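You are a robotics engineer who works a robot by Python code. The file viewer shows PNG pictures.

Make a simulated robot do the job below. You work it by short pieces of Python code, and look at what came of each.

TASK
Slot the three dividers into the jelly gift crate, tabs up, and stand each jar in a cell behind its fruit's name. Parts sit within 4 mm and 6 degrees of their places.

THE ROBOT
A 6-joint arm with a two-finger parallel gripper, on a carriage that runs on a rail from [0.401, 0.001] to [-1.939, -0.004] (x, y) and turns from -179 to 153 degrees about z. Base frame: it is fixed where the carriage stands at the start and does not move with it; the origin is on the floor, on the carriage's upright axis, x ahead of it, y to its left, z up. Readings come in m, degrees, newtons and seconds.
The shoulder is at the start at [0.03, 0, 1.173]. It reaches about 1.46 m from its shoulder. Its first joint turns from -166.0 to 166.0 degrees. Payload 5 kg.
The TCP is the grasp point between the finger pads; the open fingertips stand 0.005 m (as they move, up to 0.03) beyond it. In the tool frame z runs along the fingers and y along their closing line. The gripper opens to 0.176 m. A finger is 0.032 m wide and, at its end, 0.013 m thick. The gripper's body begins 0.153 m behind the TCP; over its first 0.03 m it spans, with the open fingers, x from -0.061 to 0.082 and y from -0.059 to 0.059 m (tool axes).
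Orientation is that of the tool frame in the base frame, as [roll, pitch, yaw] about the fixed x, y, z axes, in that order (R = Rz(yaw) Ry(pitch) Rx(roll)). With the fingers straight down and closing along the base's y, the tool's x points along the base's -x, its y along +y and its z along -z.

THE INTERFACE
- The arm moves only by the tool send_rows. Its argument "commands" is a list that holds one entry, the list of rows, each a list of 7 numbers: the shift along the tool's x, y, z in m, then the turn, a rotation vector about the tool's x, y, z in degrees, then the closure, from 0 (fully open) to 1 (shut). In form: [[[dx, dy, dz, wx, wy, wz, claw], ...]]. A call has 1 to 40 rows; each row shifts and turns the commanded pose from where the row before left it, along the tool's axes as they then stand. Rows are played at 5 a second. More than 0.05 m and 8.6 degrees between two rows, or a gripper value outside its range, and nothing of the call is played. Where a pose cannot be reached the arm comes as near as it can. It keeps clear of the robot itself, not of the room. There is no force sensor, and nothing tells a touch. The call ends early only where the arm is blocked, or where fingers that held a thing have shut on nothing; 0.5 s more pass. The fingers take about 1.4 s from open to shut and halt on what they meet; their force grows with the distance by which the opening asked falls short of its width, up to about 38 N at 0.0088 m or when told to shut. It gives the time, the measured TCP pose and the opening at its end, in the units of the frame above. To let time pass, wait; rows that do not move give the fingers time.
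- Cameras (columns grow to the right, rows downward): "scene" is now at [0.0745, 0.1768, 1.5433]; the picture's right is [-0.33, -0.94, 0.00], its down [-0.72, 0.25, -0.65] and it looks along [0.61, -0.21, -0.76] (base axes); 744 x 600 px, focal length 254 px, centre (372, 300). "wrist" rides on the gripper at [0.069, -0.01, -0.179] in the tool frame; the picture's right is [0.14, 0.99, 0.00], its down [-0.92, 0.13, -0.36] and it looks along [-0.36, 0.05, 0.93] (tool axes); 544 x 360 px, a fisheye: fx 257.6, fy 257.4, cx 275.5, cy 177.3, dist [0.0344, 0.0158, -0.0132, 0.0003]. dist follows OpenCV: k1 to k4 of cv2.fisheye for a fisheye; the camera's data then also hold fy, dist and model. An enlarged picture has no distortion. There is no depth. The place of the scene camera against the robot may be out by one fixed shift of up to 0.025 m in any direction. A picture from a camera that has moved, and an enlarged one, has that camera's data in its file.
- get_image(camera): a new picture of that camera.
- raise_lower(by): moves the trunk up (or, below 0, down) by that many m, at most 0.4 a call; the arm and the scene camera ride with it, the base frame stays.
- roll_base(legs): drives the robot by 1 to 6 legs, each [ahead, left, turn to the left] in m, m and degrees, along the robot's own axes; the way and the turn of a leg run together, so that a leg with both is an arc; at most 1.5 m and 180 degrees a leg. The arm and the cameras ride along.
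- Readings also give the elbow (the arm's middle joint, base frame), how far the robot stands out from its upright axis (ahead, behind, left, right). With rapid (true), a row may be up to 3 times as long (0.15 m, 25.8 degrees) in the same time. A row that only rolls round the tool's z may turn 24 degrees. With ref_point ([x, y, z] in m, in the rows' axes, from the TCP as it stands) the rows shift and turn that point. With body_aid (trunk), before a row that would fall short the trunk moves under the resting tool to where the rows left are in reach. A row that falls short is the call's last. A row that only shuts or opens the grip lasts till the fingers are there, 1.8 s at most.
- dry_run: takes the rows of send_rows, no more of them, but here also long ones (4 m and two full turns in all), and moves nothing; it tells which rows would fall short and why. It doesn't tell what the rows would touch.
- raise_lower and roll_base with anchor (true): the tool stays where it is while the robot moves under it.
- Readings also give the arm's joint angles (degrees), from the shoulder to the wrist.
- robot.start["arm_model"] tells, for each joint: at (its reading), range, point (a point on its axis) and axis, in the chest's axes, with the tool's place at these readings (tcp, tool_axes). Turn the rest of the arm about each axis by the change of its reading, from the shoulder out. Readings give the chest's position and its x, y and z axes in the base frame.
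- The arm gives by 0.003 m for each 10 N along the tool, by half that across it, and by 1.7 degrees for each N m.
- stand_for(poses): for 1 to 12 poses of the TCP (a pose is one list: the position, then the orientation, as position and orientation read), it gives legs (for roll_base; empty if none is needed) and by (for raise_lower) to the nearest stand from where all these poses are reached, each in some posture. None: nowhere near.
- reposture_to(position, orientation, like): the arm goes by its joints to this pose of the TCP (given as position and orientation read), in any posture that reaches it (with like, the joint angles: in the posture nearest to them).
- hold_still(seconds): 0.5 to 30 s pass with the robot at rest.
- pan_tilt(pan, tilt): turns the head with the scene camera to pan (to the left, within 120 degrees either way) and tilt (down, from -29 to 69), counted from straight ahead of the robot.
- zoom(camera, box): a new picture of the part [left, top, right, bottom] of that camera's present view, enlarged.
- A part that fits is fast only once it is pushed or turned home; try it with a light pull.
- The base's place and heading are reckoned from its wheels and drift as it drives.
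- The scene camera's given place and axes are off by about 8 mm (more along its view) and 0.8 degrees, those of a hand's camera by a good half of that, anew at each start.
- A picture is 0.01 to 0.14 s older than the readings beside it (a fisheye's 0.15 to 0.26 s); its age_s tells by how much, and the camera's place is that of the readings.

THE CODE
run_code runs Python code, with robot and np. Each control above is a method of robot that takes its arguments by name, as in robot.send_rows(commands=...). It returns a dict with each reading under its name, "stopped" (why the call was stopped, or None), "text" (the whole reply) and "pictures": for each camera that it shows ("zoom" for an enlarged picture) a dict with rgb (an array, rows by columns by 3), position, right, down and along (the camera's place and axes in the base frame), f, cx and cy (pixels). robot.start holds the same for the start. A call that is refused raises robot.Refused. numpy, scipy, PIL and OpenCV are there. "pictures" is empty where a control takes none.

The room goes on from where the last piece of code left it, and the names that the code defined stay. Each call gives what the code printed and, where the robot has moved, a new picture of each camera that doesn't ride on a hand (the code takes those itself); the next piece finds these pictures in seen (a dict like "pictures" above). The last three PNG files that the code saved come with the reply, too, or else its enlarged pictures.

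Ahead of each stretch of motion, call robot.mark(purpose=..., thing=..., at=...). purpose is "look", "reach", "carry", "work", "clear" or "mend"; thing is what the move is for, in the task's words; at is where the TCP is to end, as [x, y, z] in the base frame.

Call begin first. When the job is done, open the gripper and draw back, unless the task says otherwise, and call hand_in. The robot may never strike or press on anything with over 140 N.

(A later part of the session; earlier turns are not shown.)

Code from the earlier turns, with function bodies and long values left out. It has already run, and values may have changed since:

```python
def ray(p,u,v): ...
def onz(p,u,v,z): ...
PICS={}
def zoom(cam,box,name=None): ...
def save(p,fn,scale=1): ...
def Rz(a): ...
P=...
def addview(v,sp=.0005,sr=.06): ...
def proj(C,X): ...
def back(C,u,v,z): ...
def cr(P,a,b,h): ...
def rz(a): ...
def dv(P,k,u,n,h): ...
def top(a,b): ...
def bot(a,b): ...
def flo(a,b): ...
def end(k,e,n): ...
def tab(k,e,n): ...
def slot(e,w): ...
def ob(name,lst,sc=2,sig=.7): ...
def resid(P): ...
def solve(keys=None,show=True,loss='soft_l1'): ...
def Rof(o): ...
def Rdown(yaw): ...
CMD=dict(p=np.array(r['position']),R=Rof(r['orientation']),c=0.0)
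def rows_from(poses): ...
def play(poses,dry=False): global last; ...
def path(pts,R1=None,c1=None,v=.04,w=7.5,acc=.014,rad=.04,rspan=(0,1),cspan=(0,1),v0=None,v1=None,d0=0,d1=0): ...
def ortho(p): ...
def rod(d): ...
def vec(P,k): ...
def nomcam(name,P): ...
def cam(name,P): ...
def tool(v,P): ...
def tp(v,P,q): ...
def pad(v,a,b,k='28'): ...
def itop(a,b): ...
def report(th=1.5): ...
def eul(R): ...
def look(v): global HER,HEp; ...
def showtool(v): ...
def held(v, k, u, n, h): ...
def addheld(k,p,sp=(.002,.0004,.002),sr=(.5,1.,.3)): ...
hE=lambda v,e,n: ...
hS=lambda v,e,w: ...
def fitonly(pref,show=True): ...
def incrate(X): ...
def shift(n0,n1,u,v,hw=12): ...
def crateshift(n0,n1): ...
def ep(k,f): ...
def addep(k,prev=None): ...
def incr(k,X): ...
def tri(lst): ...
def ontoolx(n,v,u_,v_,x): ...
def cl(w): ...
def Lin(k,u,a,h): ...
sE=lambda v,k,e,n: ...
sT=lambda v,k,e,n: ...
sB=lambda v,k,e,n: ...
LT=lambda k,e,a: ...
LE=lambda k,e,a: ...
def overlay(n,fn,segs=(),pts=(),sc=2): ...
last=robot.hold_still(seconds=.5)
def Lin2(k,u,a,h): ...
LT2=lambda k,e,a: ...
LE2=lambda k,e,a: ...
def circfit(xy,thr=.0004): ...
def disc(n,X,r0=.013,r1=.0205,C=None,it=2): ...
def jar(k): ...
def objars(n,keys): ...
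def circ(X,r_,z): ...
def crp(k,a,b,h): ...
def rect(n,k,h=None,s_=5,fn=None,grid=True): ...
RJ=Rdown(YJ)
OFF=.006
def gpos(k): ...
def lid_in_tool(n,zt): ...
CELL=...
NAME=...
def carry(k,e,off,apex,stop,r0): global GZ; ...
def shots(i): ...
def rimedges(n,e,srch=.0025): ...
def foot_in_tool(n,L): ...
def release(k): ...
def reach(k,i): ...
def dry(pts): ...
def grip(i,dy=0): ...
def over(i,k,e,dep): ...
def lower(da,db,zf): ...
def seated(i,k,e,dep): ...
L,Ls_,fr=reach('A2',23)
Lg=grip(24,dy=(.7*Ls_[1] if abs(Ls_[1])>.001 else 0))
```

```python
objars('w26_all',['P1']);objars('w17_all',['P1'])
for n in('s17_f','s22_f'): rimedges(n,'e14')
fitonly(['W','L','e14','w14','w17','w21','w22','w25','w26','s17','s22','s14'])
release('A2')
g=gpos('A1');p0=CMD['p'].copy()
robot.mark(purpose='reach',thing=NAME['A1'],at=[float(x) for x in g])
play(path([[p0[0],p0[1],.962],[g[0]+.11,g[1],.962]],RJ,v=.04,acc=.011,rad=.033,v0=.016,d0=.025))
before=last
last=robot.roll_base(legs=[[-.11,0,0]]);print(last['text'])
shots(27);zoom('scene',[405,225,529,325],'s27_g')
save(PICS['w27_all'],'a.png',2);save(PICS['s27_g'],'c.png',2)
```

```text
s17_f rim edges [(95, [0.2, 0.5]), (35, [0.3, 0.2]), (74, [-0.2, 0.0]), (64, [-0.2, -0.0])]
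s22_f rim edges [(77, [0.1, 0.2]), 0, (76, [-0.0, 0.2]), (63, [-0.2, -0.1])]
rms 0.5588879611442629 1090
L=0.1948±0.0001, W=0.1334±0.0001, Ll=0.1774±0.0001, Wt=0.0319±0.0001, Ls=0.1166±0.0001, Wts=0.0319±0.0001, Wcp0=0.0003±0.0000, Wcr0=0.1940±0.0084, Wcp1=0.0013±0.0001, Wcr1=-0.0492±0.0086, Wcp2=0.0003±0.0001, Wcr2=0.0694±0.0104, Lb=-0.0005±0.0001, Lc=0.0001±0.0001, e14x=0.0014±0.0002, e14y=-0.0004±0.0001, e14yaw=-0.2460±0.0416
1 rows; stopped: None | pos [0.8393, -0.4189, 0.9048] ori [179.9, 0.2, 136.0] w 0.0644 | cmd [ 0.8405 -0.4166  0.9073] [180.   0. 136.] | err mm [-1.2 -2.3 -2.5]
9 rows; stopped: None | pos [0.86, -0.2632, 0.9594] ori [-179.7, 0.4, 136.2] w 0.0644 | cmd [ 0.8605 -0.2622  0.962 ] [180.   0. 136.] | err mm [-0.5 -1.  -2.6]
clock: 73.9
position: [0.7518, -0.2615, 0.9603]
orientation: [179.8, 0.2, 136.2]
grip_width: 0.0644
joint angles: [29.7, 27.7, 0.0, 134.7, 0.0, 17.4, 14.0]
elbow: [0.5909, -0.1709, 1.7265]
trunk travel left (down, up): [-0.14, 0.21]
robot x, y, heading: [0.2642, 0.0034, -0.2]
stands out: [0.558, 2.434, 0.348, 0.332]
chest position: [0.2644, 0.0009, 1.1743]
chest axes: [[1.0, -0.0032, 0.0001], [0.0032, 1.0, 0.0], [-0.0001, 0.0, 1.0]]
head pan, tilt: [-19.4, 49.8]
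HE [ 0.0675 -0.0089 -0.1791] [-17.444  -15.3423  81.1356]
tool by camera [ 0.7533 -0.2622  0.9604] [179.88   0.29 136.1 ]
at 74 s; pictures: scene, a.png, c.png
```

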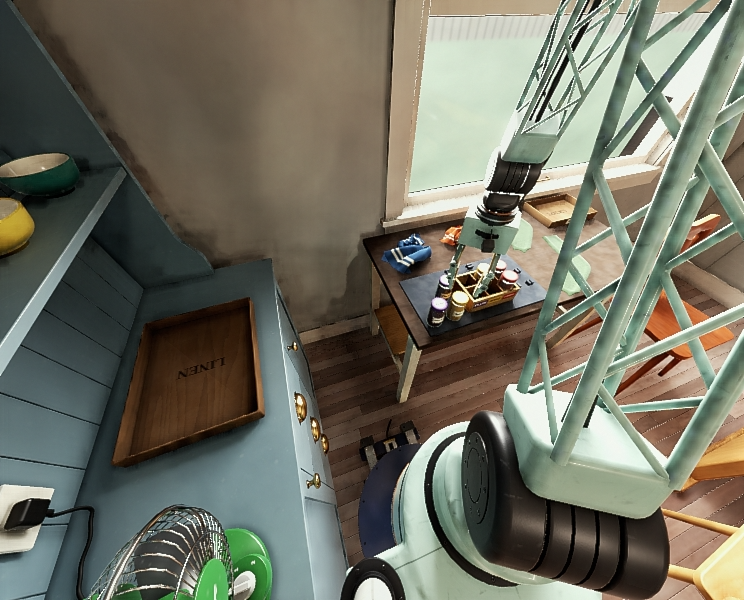

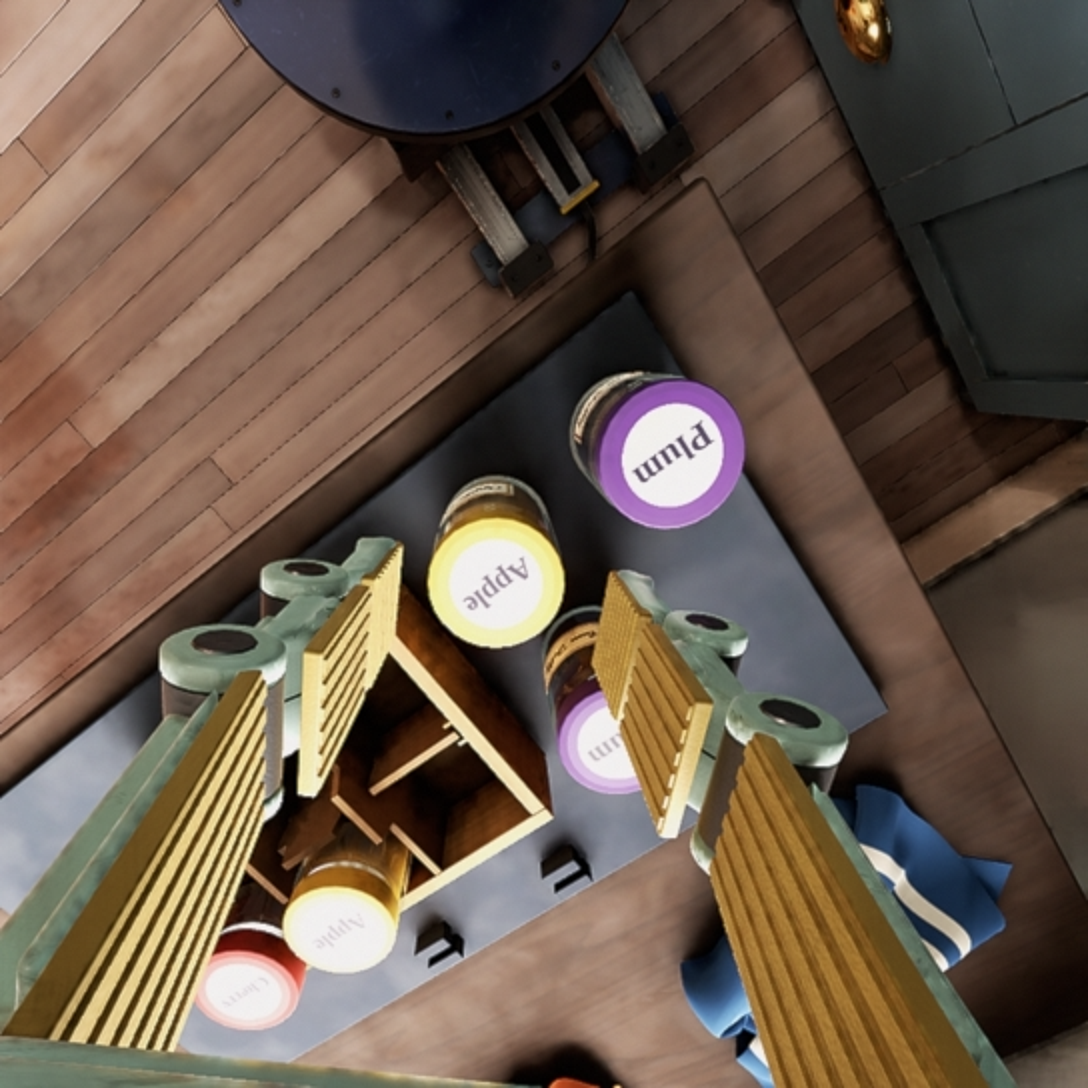

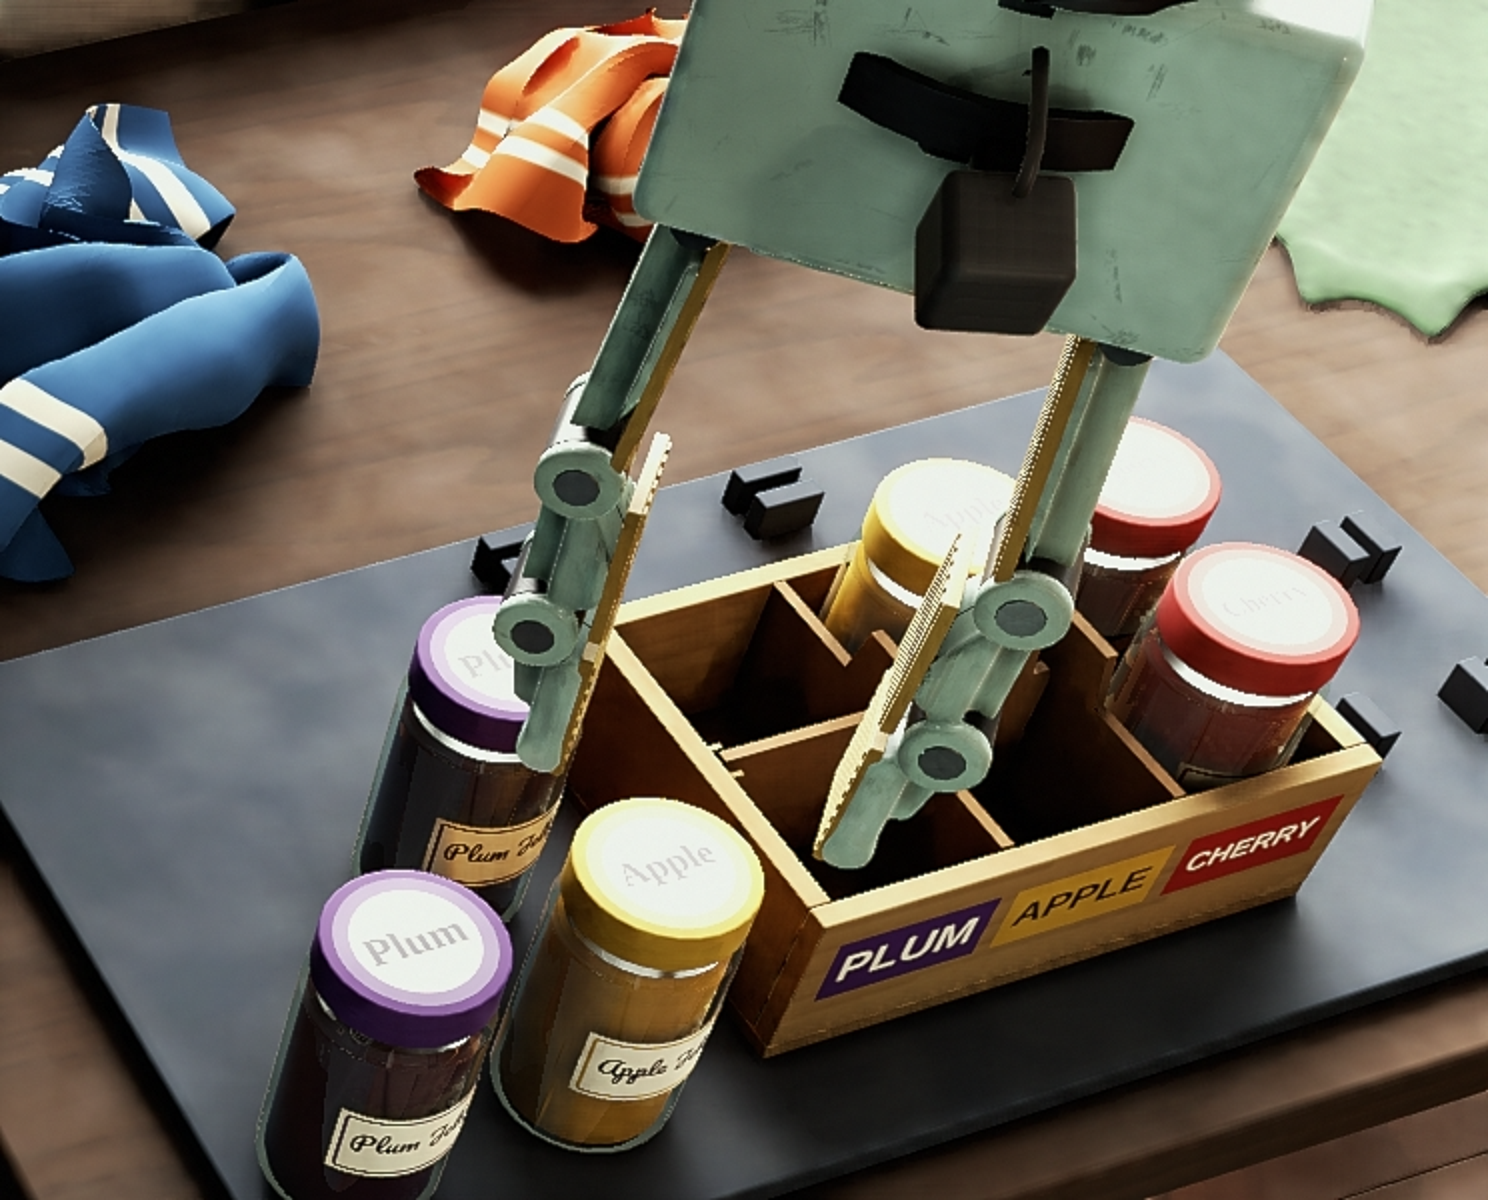

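```python
addview('w27',.004,.12);o0,_=tool('w27',P)
objars('w27_all',['A1','P2','P1']);objars('w27_f',['A1']);ob('w27_all',[(ep('e14',top(1,1)),553,816)])
fitonly(['w27'],False);o,R=showtool('w27');print('drift',(o-o0)*1e3)
addview('s27',.004,.06);objars('s27_g',['A1','P2']);rimedges('s27_g','e14');fitonly(['s27'],False);print('scene drift',PICS['s27_g']['R']@vec(P,'s27p')*1e3)
assert np.linalg.norm(o-o0)<.005
CMD['p']=np.array([o[0],o[1],.9612]);CMD['R']=Rof([179.95,.15,136.05])
SBOX=[420,225,544,325]
def shots(i):
    look(f'w{i}');addview(f'w{i}',.0015,.15);addview(f's{i}')
    for a in('p0','p1','p2','r0','r1','r2'): P[f's{i}{a}']=P['s27'+a]
    zoom('wrist',[200,100,350,250],f'w{i}_f');zoom('wrist',[130,10,440,300],f'w{i}_all');zoom('scene',SBOX,f's{i}_f')
g=gpos('A1')
ps=path([g+[0,0,.03],g],RJ,v=.02,acc=.01,rad=.005,v1=.013,d1=.035,rspan=(0,.5))
play(ps+[ps[-1]]);shots(28);L,Ls_,fr=lid_in_tool('w28_f',.0135)
save(PICS['w28_all'],'a.png',2);save(PICS['s28_f'],'c.png',2)
```

```text
rms 0.5739516466753792 1045
w27 tool [ 0.7511 -0.2616  0.9594] [179.87   0.33 136.14] dp mm [-0.9  -2.44  0.08] dr [-0.04  0.02 -0.03]
drift [-2.1968  0.5633 -0.9242]
s27_g rim edges [(81, [-0.2, -0.3]), (10, [1.0, 1.0]), (43, [0.4, 0.5]), (56, [-0.5, -0.5])]
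rms 0.5716517356412533 1057
scene drift [ 0.3476 -0.9128 -1.2159]
7 rows; stopped: None | pos [0.7512, -0.2627, 0.9029] ori [179.9, 0.2, 136.2] w 0.0644 | cmd [ 0.7505 -0.2622  0.903 ] [180.   0. 136.] | err mm [ 0.7 -0.5 -0.1]
HE [ 0.0683 -0.0091 -0.1783] [-17.2593 -15.2848  81.1786]
tool by camera [ 0.7514 -0.2629  0.9019] [-179.93    0.13  136.06]
lid in tool mm [-5.63 -0.19 13.5 ] r 18.0 share 0.98 by size [-4.91 -0.28 11.61]
at 76 s; pictures: scene, a.png, c.png
```

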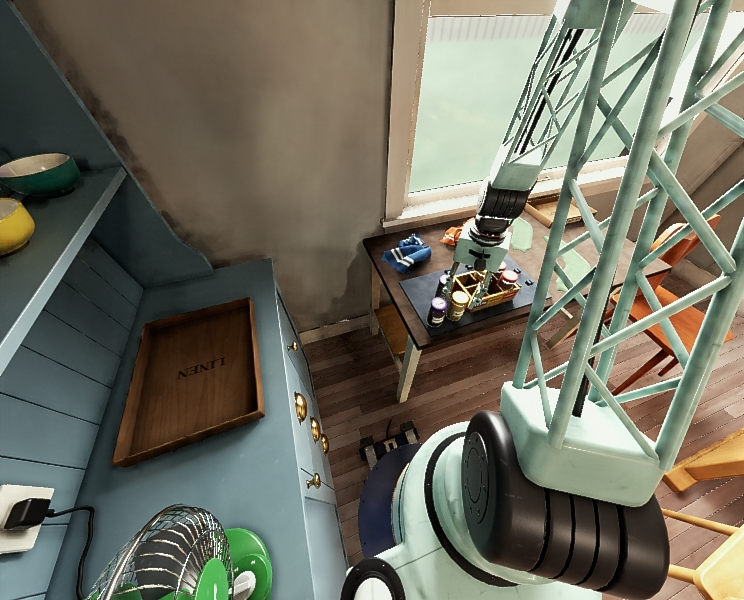

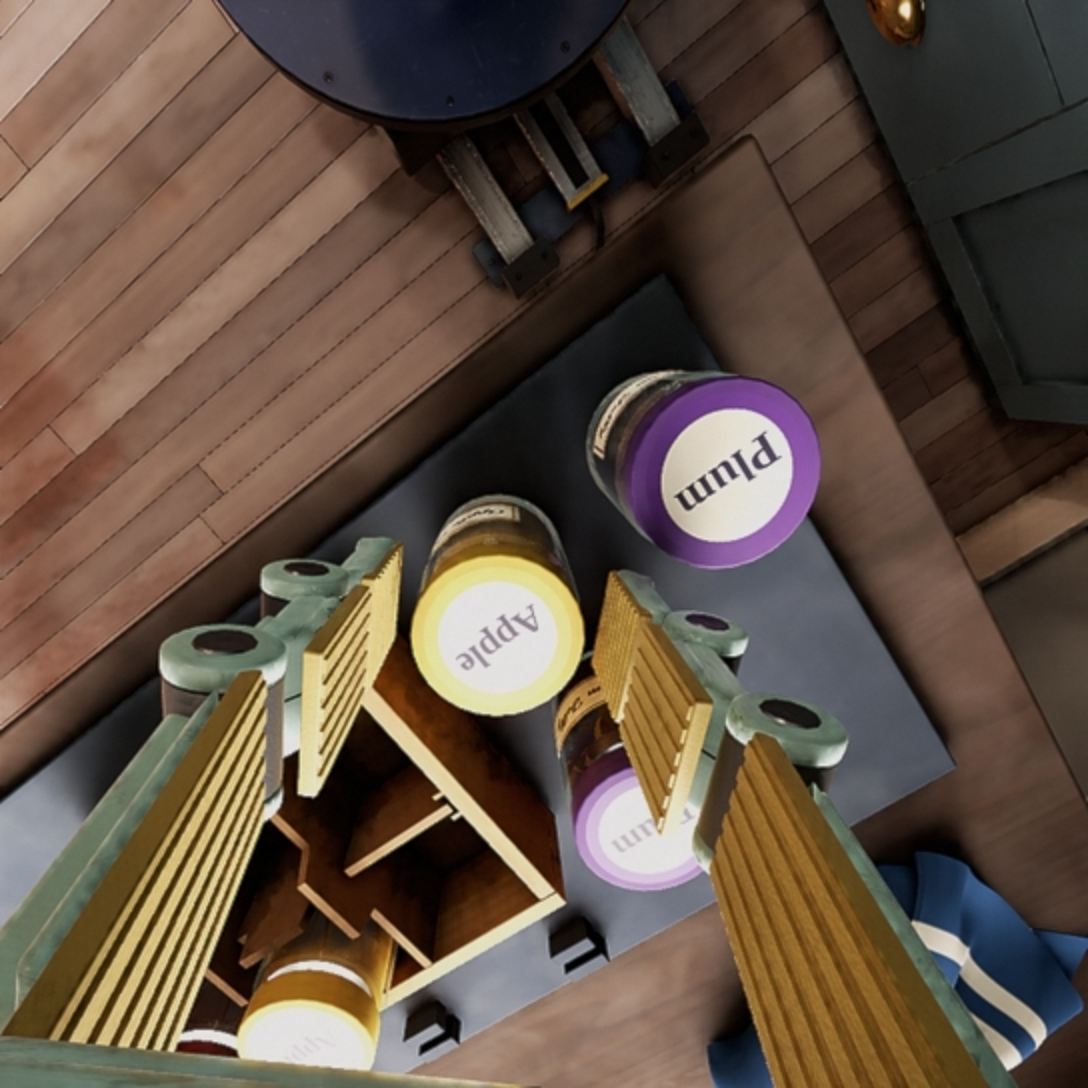

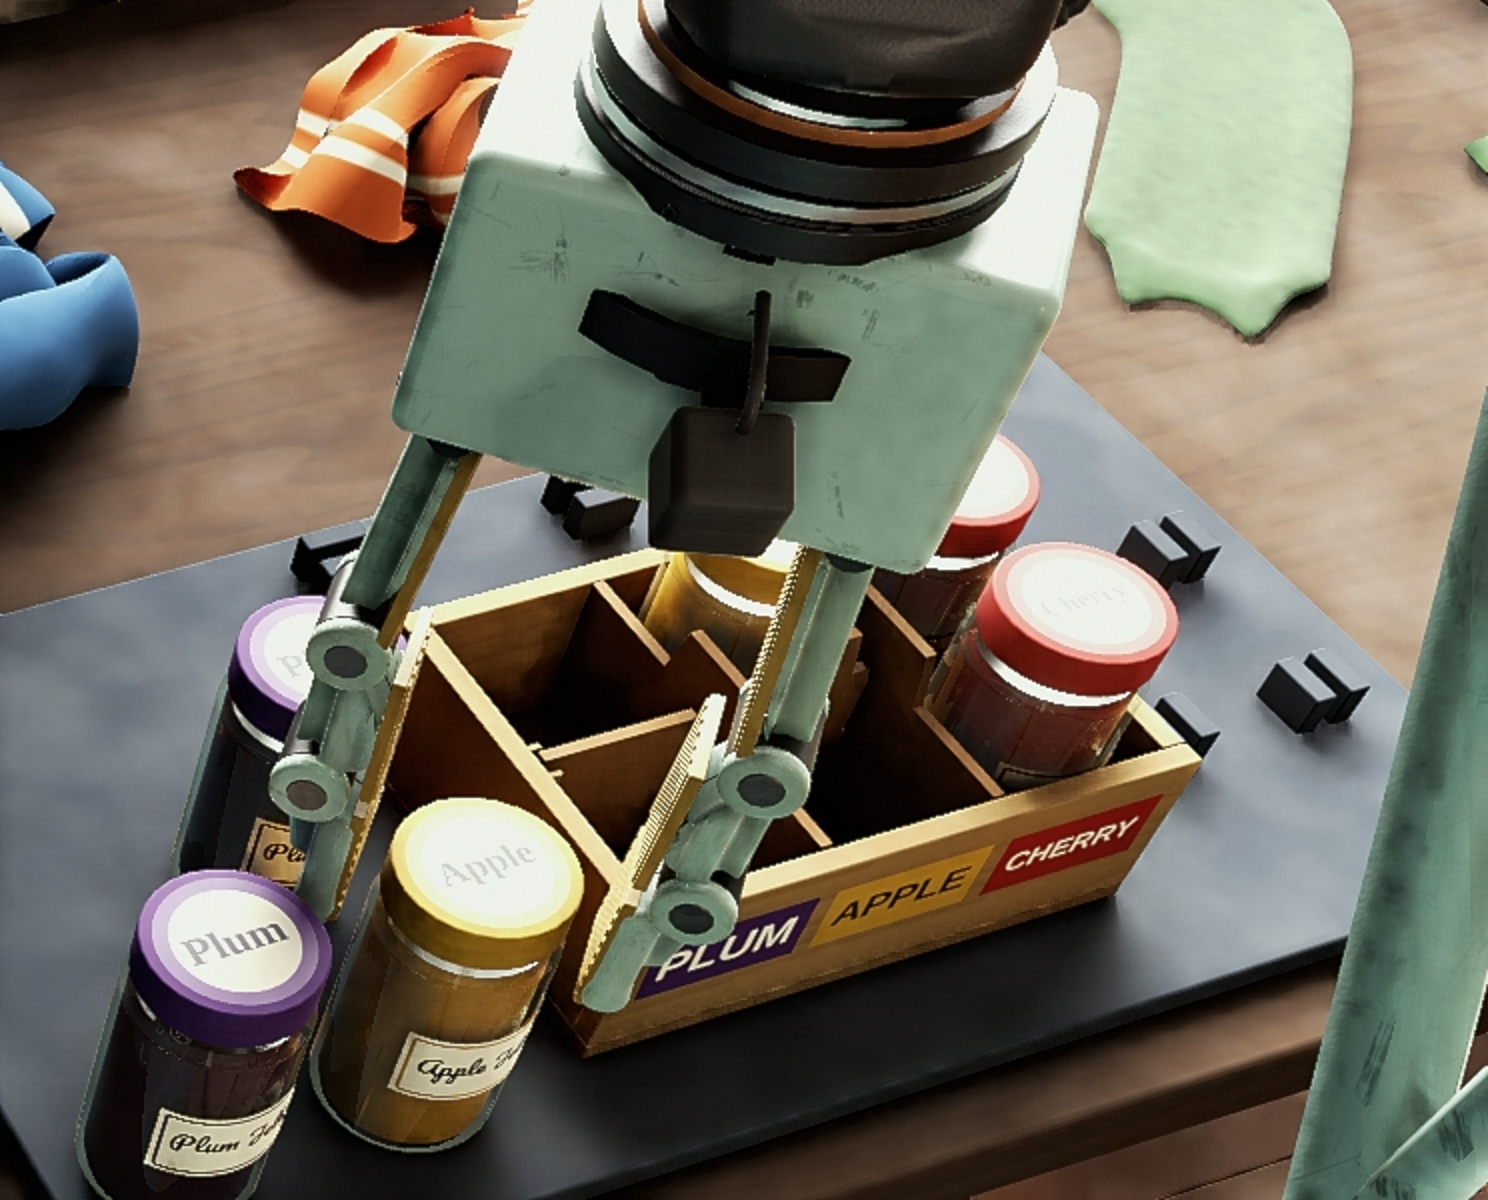

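```python
def crateshift(n0,n1):
    n0='s28_f';print('crate px shift',[shift(n0,n1,*uv) for uv in[(590,1040),(1195,760),(1100,840),(900,895)]],'ref',shift(n0,n1,1310,690))
Lg=grip(29)
carry('A1','e14',-Lg[0]+.0005,.11,.0865+Lg[2]-.0137,.065);shots(30)
print('jar in hand',shift('w29_f','w30_f',540,560));objars('w30_all',['P1','P2']);over(30,'A1','e14',Lg[2])
```

```text
1 rows; stopped: None | pos [0.7514, -0.2628, 0.9027] ori [179.9, 0.2, 136.2] w 0.0536 | cmd [ 0.7505 -0.2622  0.903 ] [180.   0. 136.] | err mm [ 0.9 -0.6 -0.3]
HE [ 0.0684 -0.0092 -0.1783] [-17.276  -15.2757  81.1671]
tool by camera [ 0.7515 -0.263   0.9018] [-179.95    0.14  136.08]
lid in tool mm [-5.2  -0.01 13.  ] r 17.89 share 0.98 by size [-4.9  -0.04 12.2 ]
foot in tool mm [-3.88 -0.22] share 0.96
15 rows; stopped: None | pos [0.7807, -0.4185, 0.9866] ori [179.9, 0.1, 136.2] w 0.0536 | cmd [ 0.7798 -0.4176  0.988 ] [180.   0. 136.] | err mm [ 0.9 -0.9 -1.4]
HE [ 0.0678 -0.0088 -0.1796] [-17.4101 -15.2913  81.1988]
tool by camera [ 0.7819 -0.4188  0.9872] [179.96   0.13 136.05]
jar in hand (-0.125, 0.0, 1.0)
w30_all rim edges [(56, [-0.6, -0.6]), (10, [1.9, 1.9]), (30, [1.1, 1.3]), (64, [-1.6, -1.2])]
rms 0.5851936477111694 1105
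w30_all rim edges [(49, [0.1, -0.0]), (10, [-0.0, 0.1]), (27, [0.1, 0.1]), (63, [-0.2, 0.0])]
rms 0.585193879574259 1105
w30 tool [ 0.7814 -0.4174  0.9861] [179.96   0.07 136.12] dp mm [ 0.71 -1.34  0.54] dr [ 0.05  0.04 -0.07]
lid in tool mm [-4.9  -0.08 12.2 ] r 17.8 share 0.98 by size [-4.98 -0.07 12.4 ]
foot in tool mm [-4.05 -0.27] share 0.98
lid off cell [1.18 0.46] h 185.2
foot (along tool) off cell [1.32 0.41] h 84.5
foot (seen) off cell [0.94 0.53] h 84.5
scene: lid off cell [1.32 0.03] 0.0179 0.54
at 79 s; pictures: scene, b.png, c.png, a.png
```

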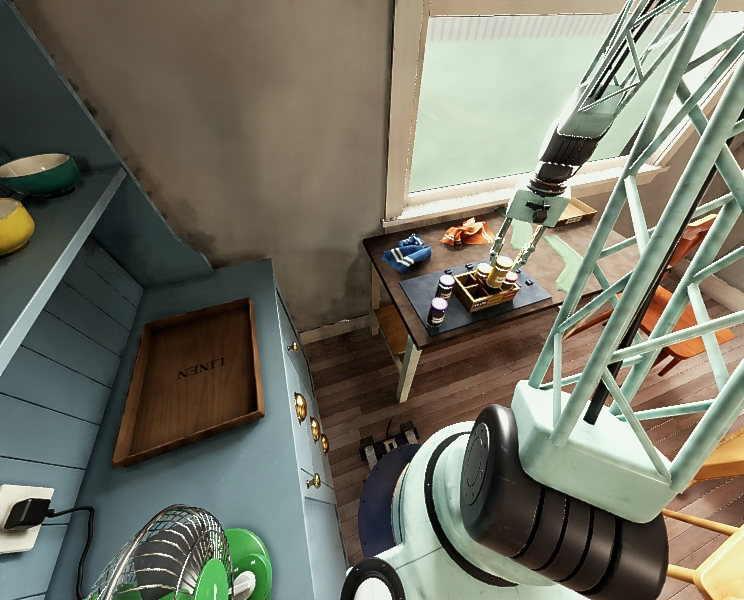

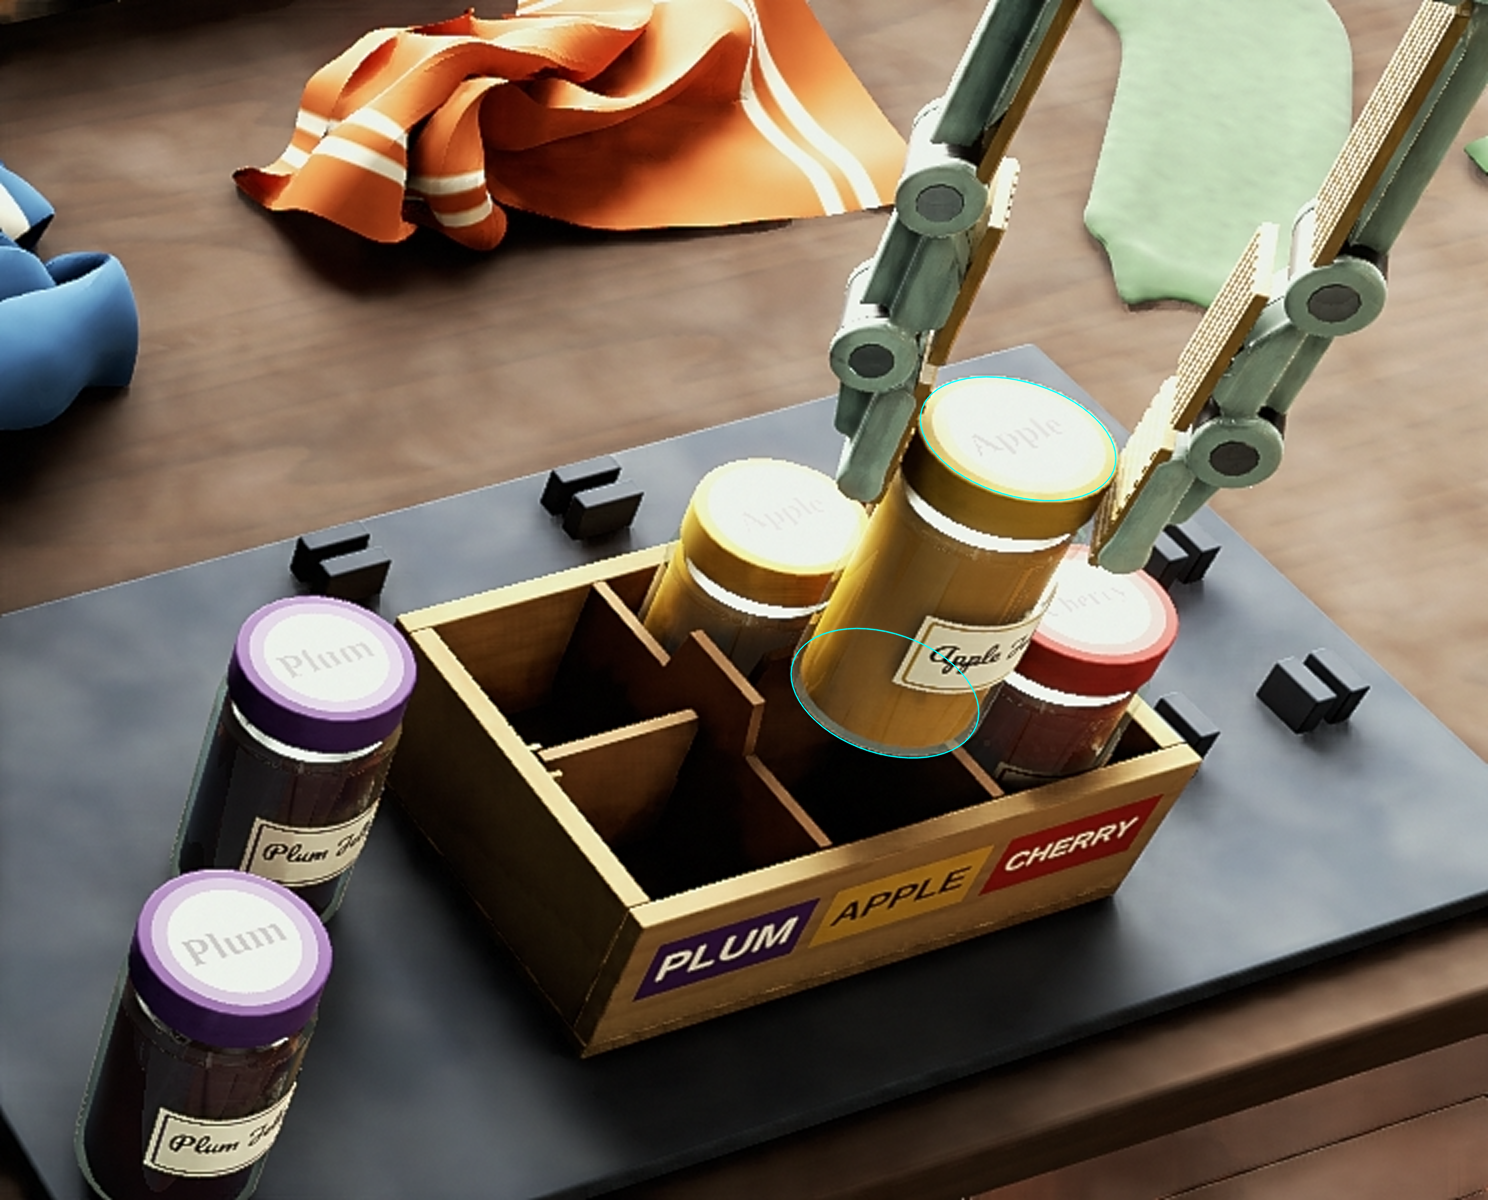

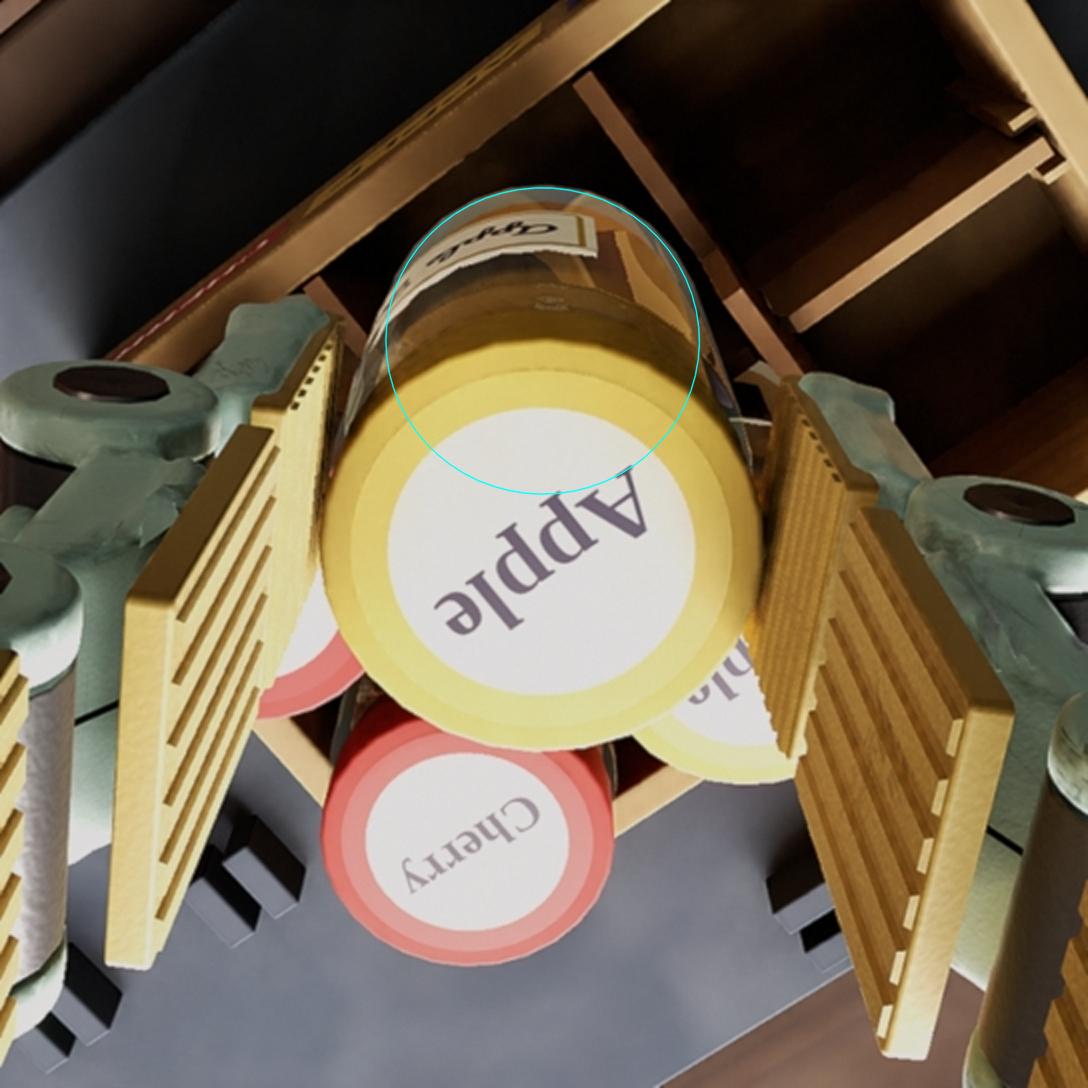

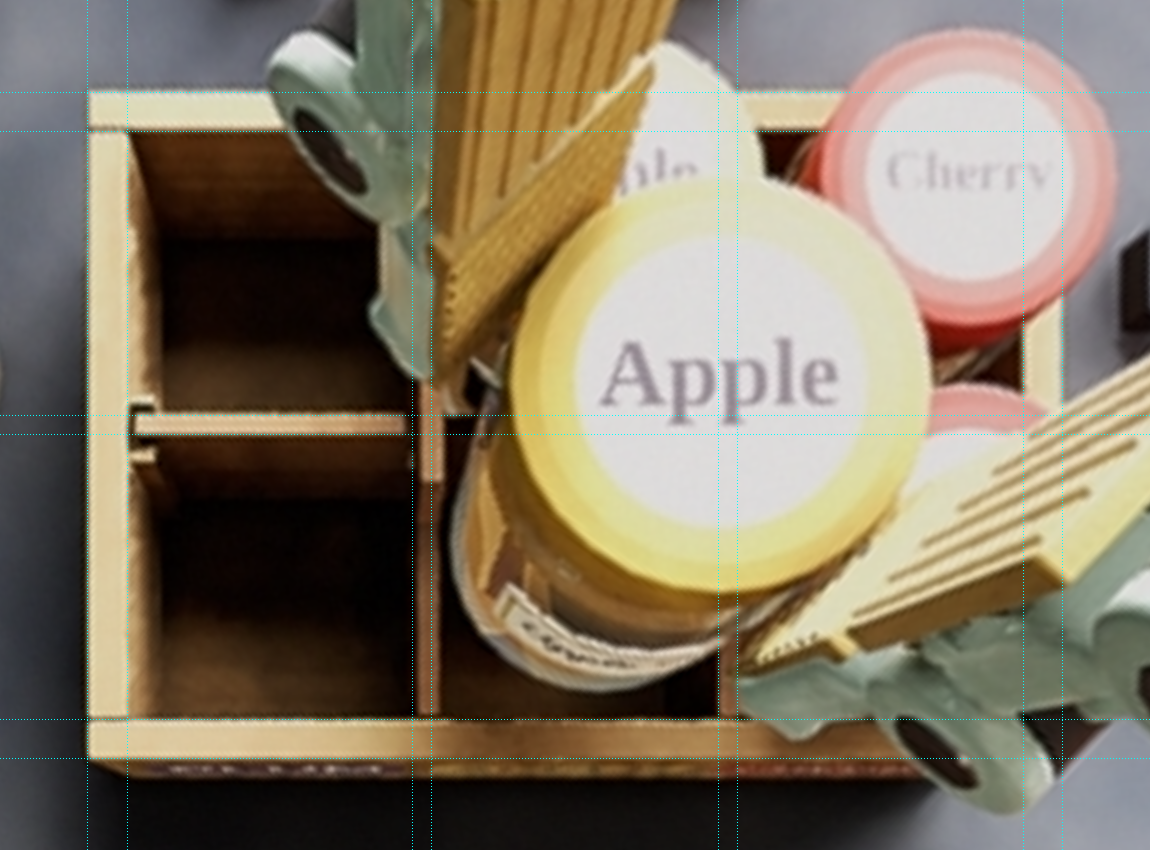

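```python
lower(-.7,-.4,.9088+Lg[2]-.0137);shots(31);seated(31,'A1','e14',Lg[2])
```

```text
12 rows; stopped: None | pos [0.7803, -0.4184, 0.9066] ori [179.8, 0.2, 136.2] w 0.0536 | cmd [ 0.7792 -0.418   0.9073] [180.   0. 136.] | err mm [ 1.1 -0.4 -0.7]
HE [ 0.068  -0.0087 -0.1798] [-17.3814 -15.2387  81.1634]
tool by camera [ 0.7814 -0.4183  0.9072] [179.86   0.18 136.09]
w31_all rim edges [(26, [-0.7, -0.8]), 0, (25, [1.2, 1.3]), (64, [-0.4, -0.2])]
rms 0.5891893671520869 1123
w31 tool [ 0.7808 -0.4179  0.9064] [179.85   0.14 136.14] dp mm [-0.09 -0.9   0.51] dr [ 0.04  0.03 -0.04]
lid in tool mm [-4.89 -0.08 12.2 ] r 17.8 share 0.98 by size [-4.97 -0.07 12.42]
lid off cell [0.54 0.02] top 105.5
jar in hand (0.0, 0.0, 1.0)
crate px shift [(0.125, 0.125, 0.96), (0.0, 0.125, 1.0), (0.0, 0.125, 0.99), (0.0, 0.125, 0.99)] ref (0.0, 0.125, 1.0)
at 82 s; pictures: scene, a.png, c.png
```

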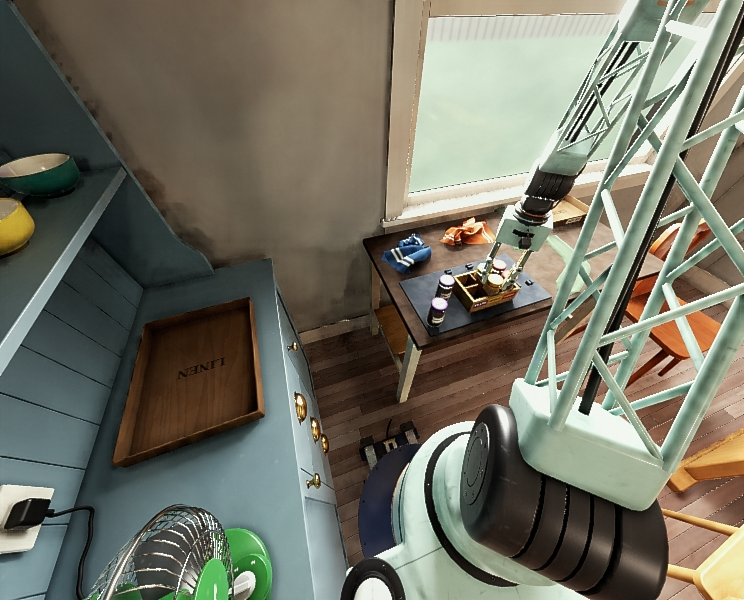

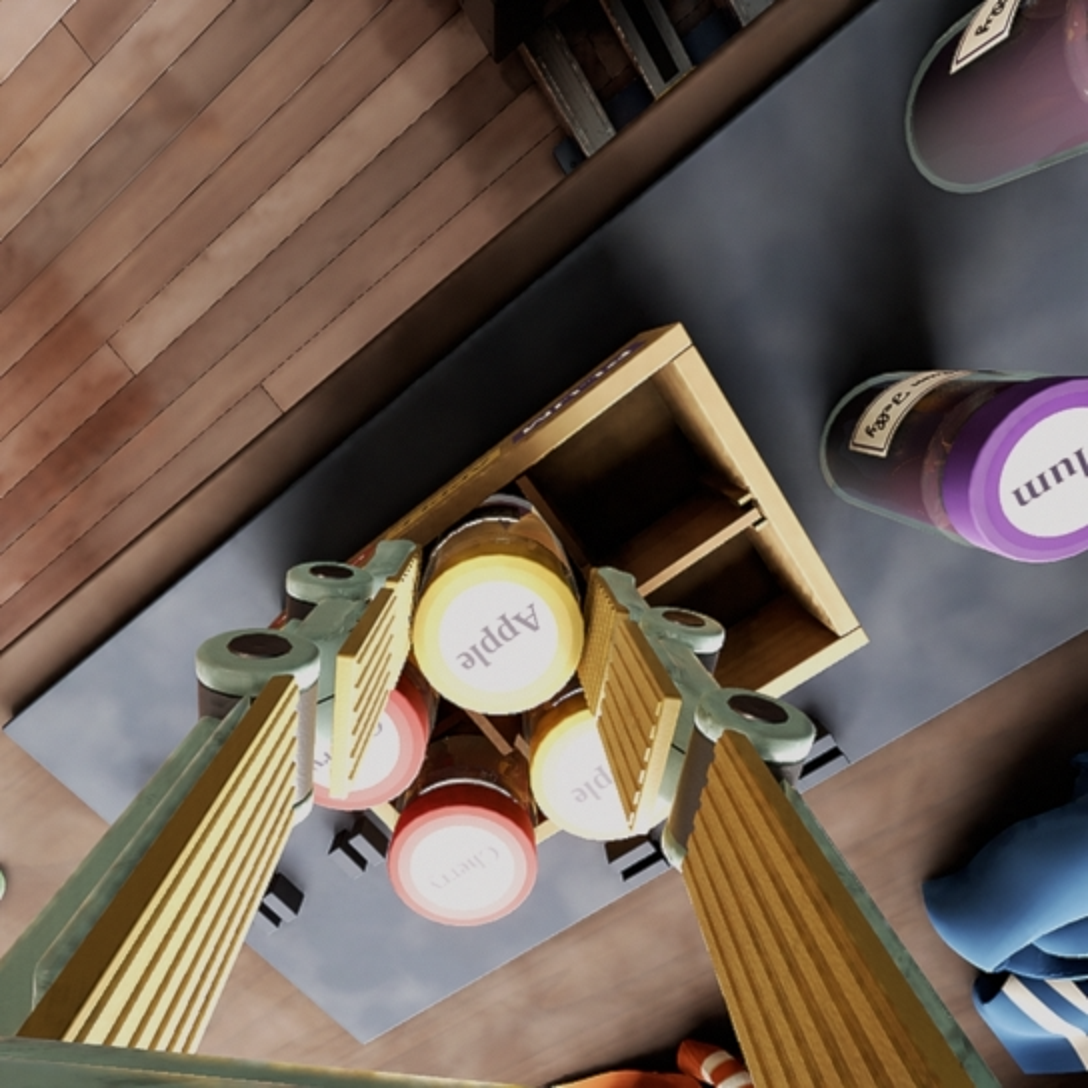

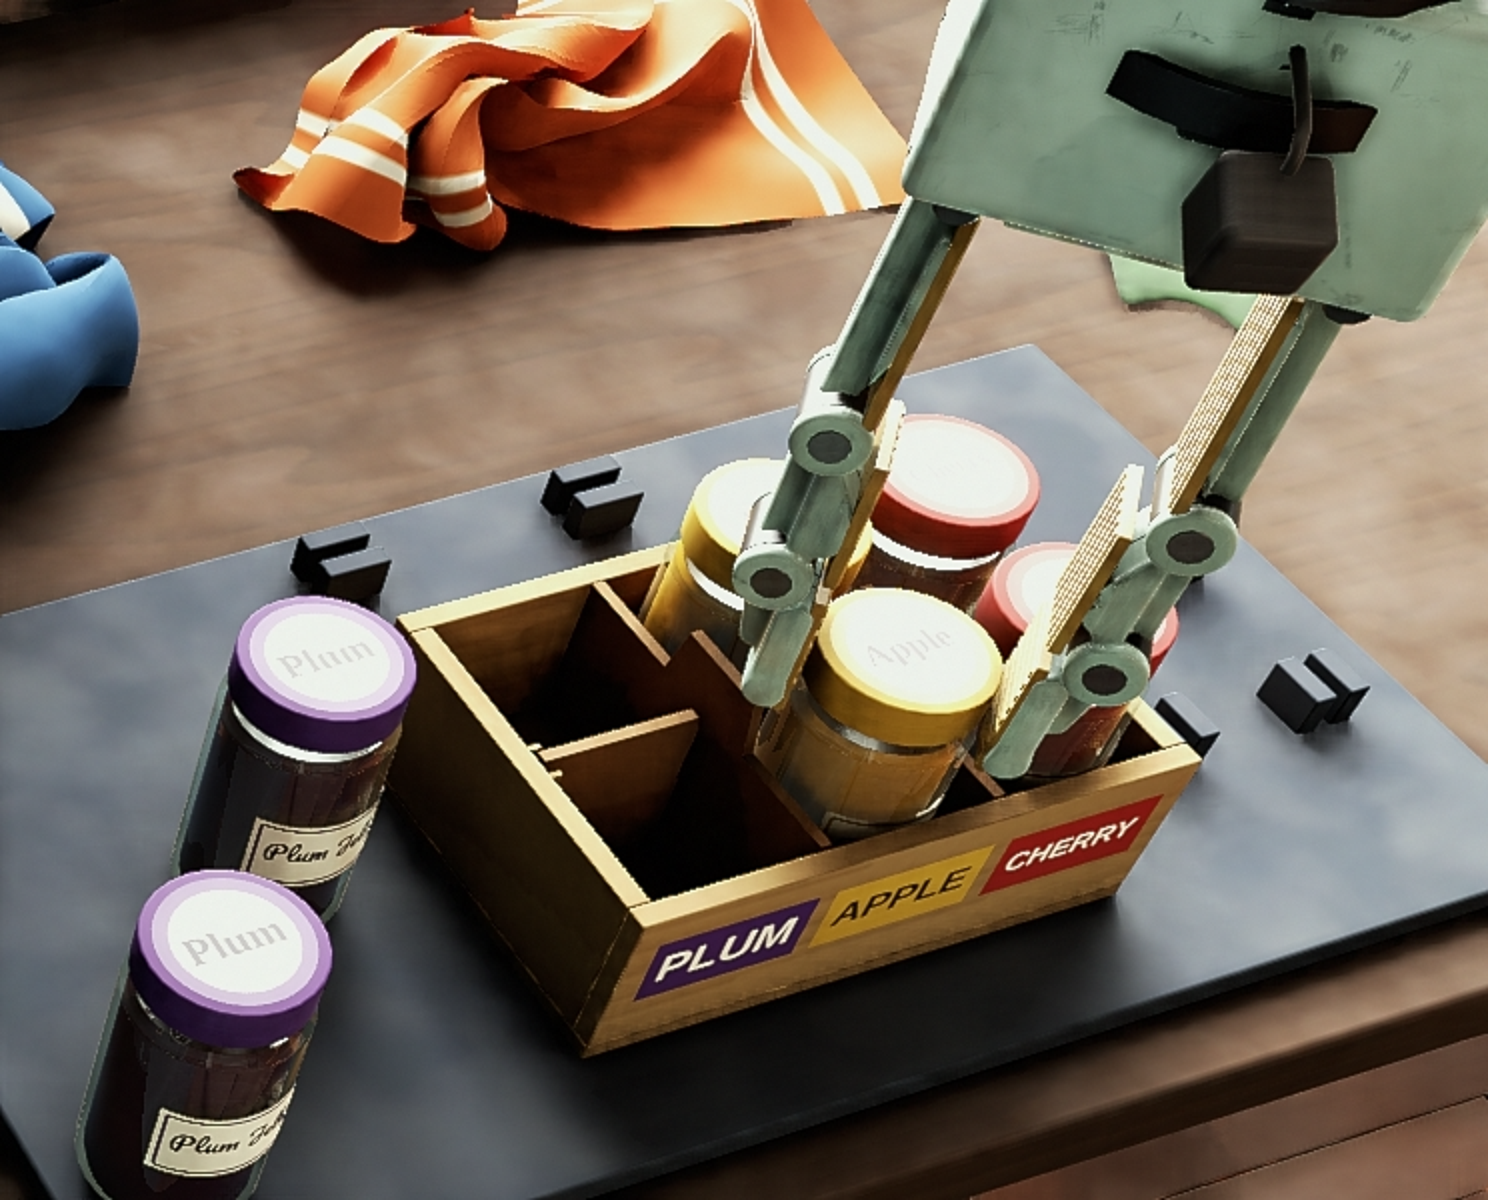

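```python
CMD['p']=CMD['p']+np.array([.0013,0,0])
release('A1');L,Ls_,fr=reach('P1',32)
assert fr>.8 and abs(Ls_[1])<.003 and abs(Ls_[0]+OFF)<.002 and .009<Ls_[2]<.017
Lg=grip(33,dy=(.7*Ls_[1] if abs(Ls_[1])>.001 else 0))
carry('P1','e14',-Lg[0],.092,.0675+Lg[2]-.0137,.045);shots(34)
print('jar in hand',shift('w33_f','w34_f',540,560));objars('w34_all',['P2']);over(34,'P1','e14',Lg[2])
```

```text
1 rows; stopped: None | pos [0.7799, -0.4183, 0.9065] ori [179.8, 0.2, 136.2] w 0.0645 | cmd [ 0.7805 -0.418   0.9073] [180.   0. 136.] | err mm [-0.6 -0.3 -0.8]
13 rows; stopped: None | pos [0.8361, -0.2615, 0.9018] ori [179.9, 0.1, 136.2] w 0.0645 | cmd [ 0.8356 -0.2606  0.903 ] [180.   0. 136.] | err mm [ 0.5 -0.9 -1.2]
HE [ 0.0685 -0.0093 -0.1772] [-17.3558 -15.1546  81.191 ]
tool by camera [ 0.8363 -0.2613  0.8998] [179.92   0.   136.08]
lid in tool mm [-6.79  0.5  14.5 ] r 18.0 share 1.0 by size [-6.04  0.4  12.56]
1 rows; stopped: None | pos [0.836, -0.2615, 0.902] ori [-179.9, 0.1, 136.0] w 0.0537 | cmd [ 0.8356 -0.2606  0.903 ] [180.   0. 136.] | err mm [ 0.4 -0.9 -1. ]
HE [ 0.0685 -0.01   -0.1772] [-17.5176 -14.9942  81.0282]
tool by camera [ 0.8363 -0.2612  0.9   ] [179.95  -0.   136.07]
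lid in tool mm [-5.96  0.05 13.  ] r 17.93 share 1.0 by size [-5.5  -0.01 11.77]
foot in tool mm [-4.61 -0.19] share 0.98
13 rows; stopped: None | pos [0.8406, -0.3566, 0.9679] ori [-180.0, 0.1, 136.1] w 0.0532 | cmd [ 0.8397 -0.3553  0.9686] [180.   0. 136.] | err mm [ 0.9 -1.3 -0.7]
HE [ 0.0694 -0.0099 -0.1784] [-17.448  -15.1403  81.1011]
tool by camera [ 0.84   -0.3561  0.9672] [179.97   0.05 136.07]
jar in hand (-0.375, -0.125, 1.0)
w34_all rim edges [(59, [1.0, 0.5]), 0, (11, [0.3, -2.2]), (61, [-0.1, -0.1])]
rms 0.6214914694680528 1165
w34_all rim edges [(58, [-0.1, 0.1]), 0, (13, [0.4, 1.2]), (62, [-0.2, 0.1])]
rms 0.6022980659078027 1165
w34 tool [ 0.8406 -0.356   0.9661] [179.98   0.09 136.01] dp mm [ 0.6  -0.14  1.17] dr [-0.03 -0.04  0.05]
lid in tool mm [-5.48 -0.1  11.77] r 17.81 share 1.0 by size [-5.53 -0.09 11.9 ]
foot in tool mm [-4.65 -0.22] share 0.98
lid off cell [ 0.86 -0.77] h 165.6
foot (along tool) off cell [ 1.   -0.85] h 64.9
foot (seen) off cell [ 0.69 -0.7 ] h 64.9
scene: lid off cell [ 1.52 -1.88] 0.018 0.63
at 89 s; pictures: scene, b.png, c.png, a.png
```

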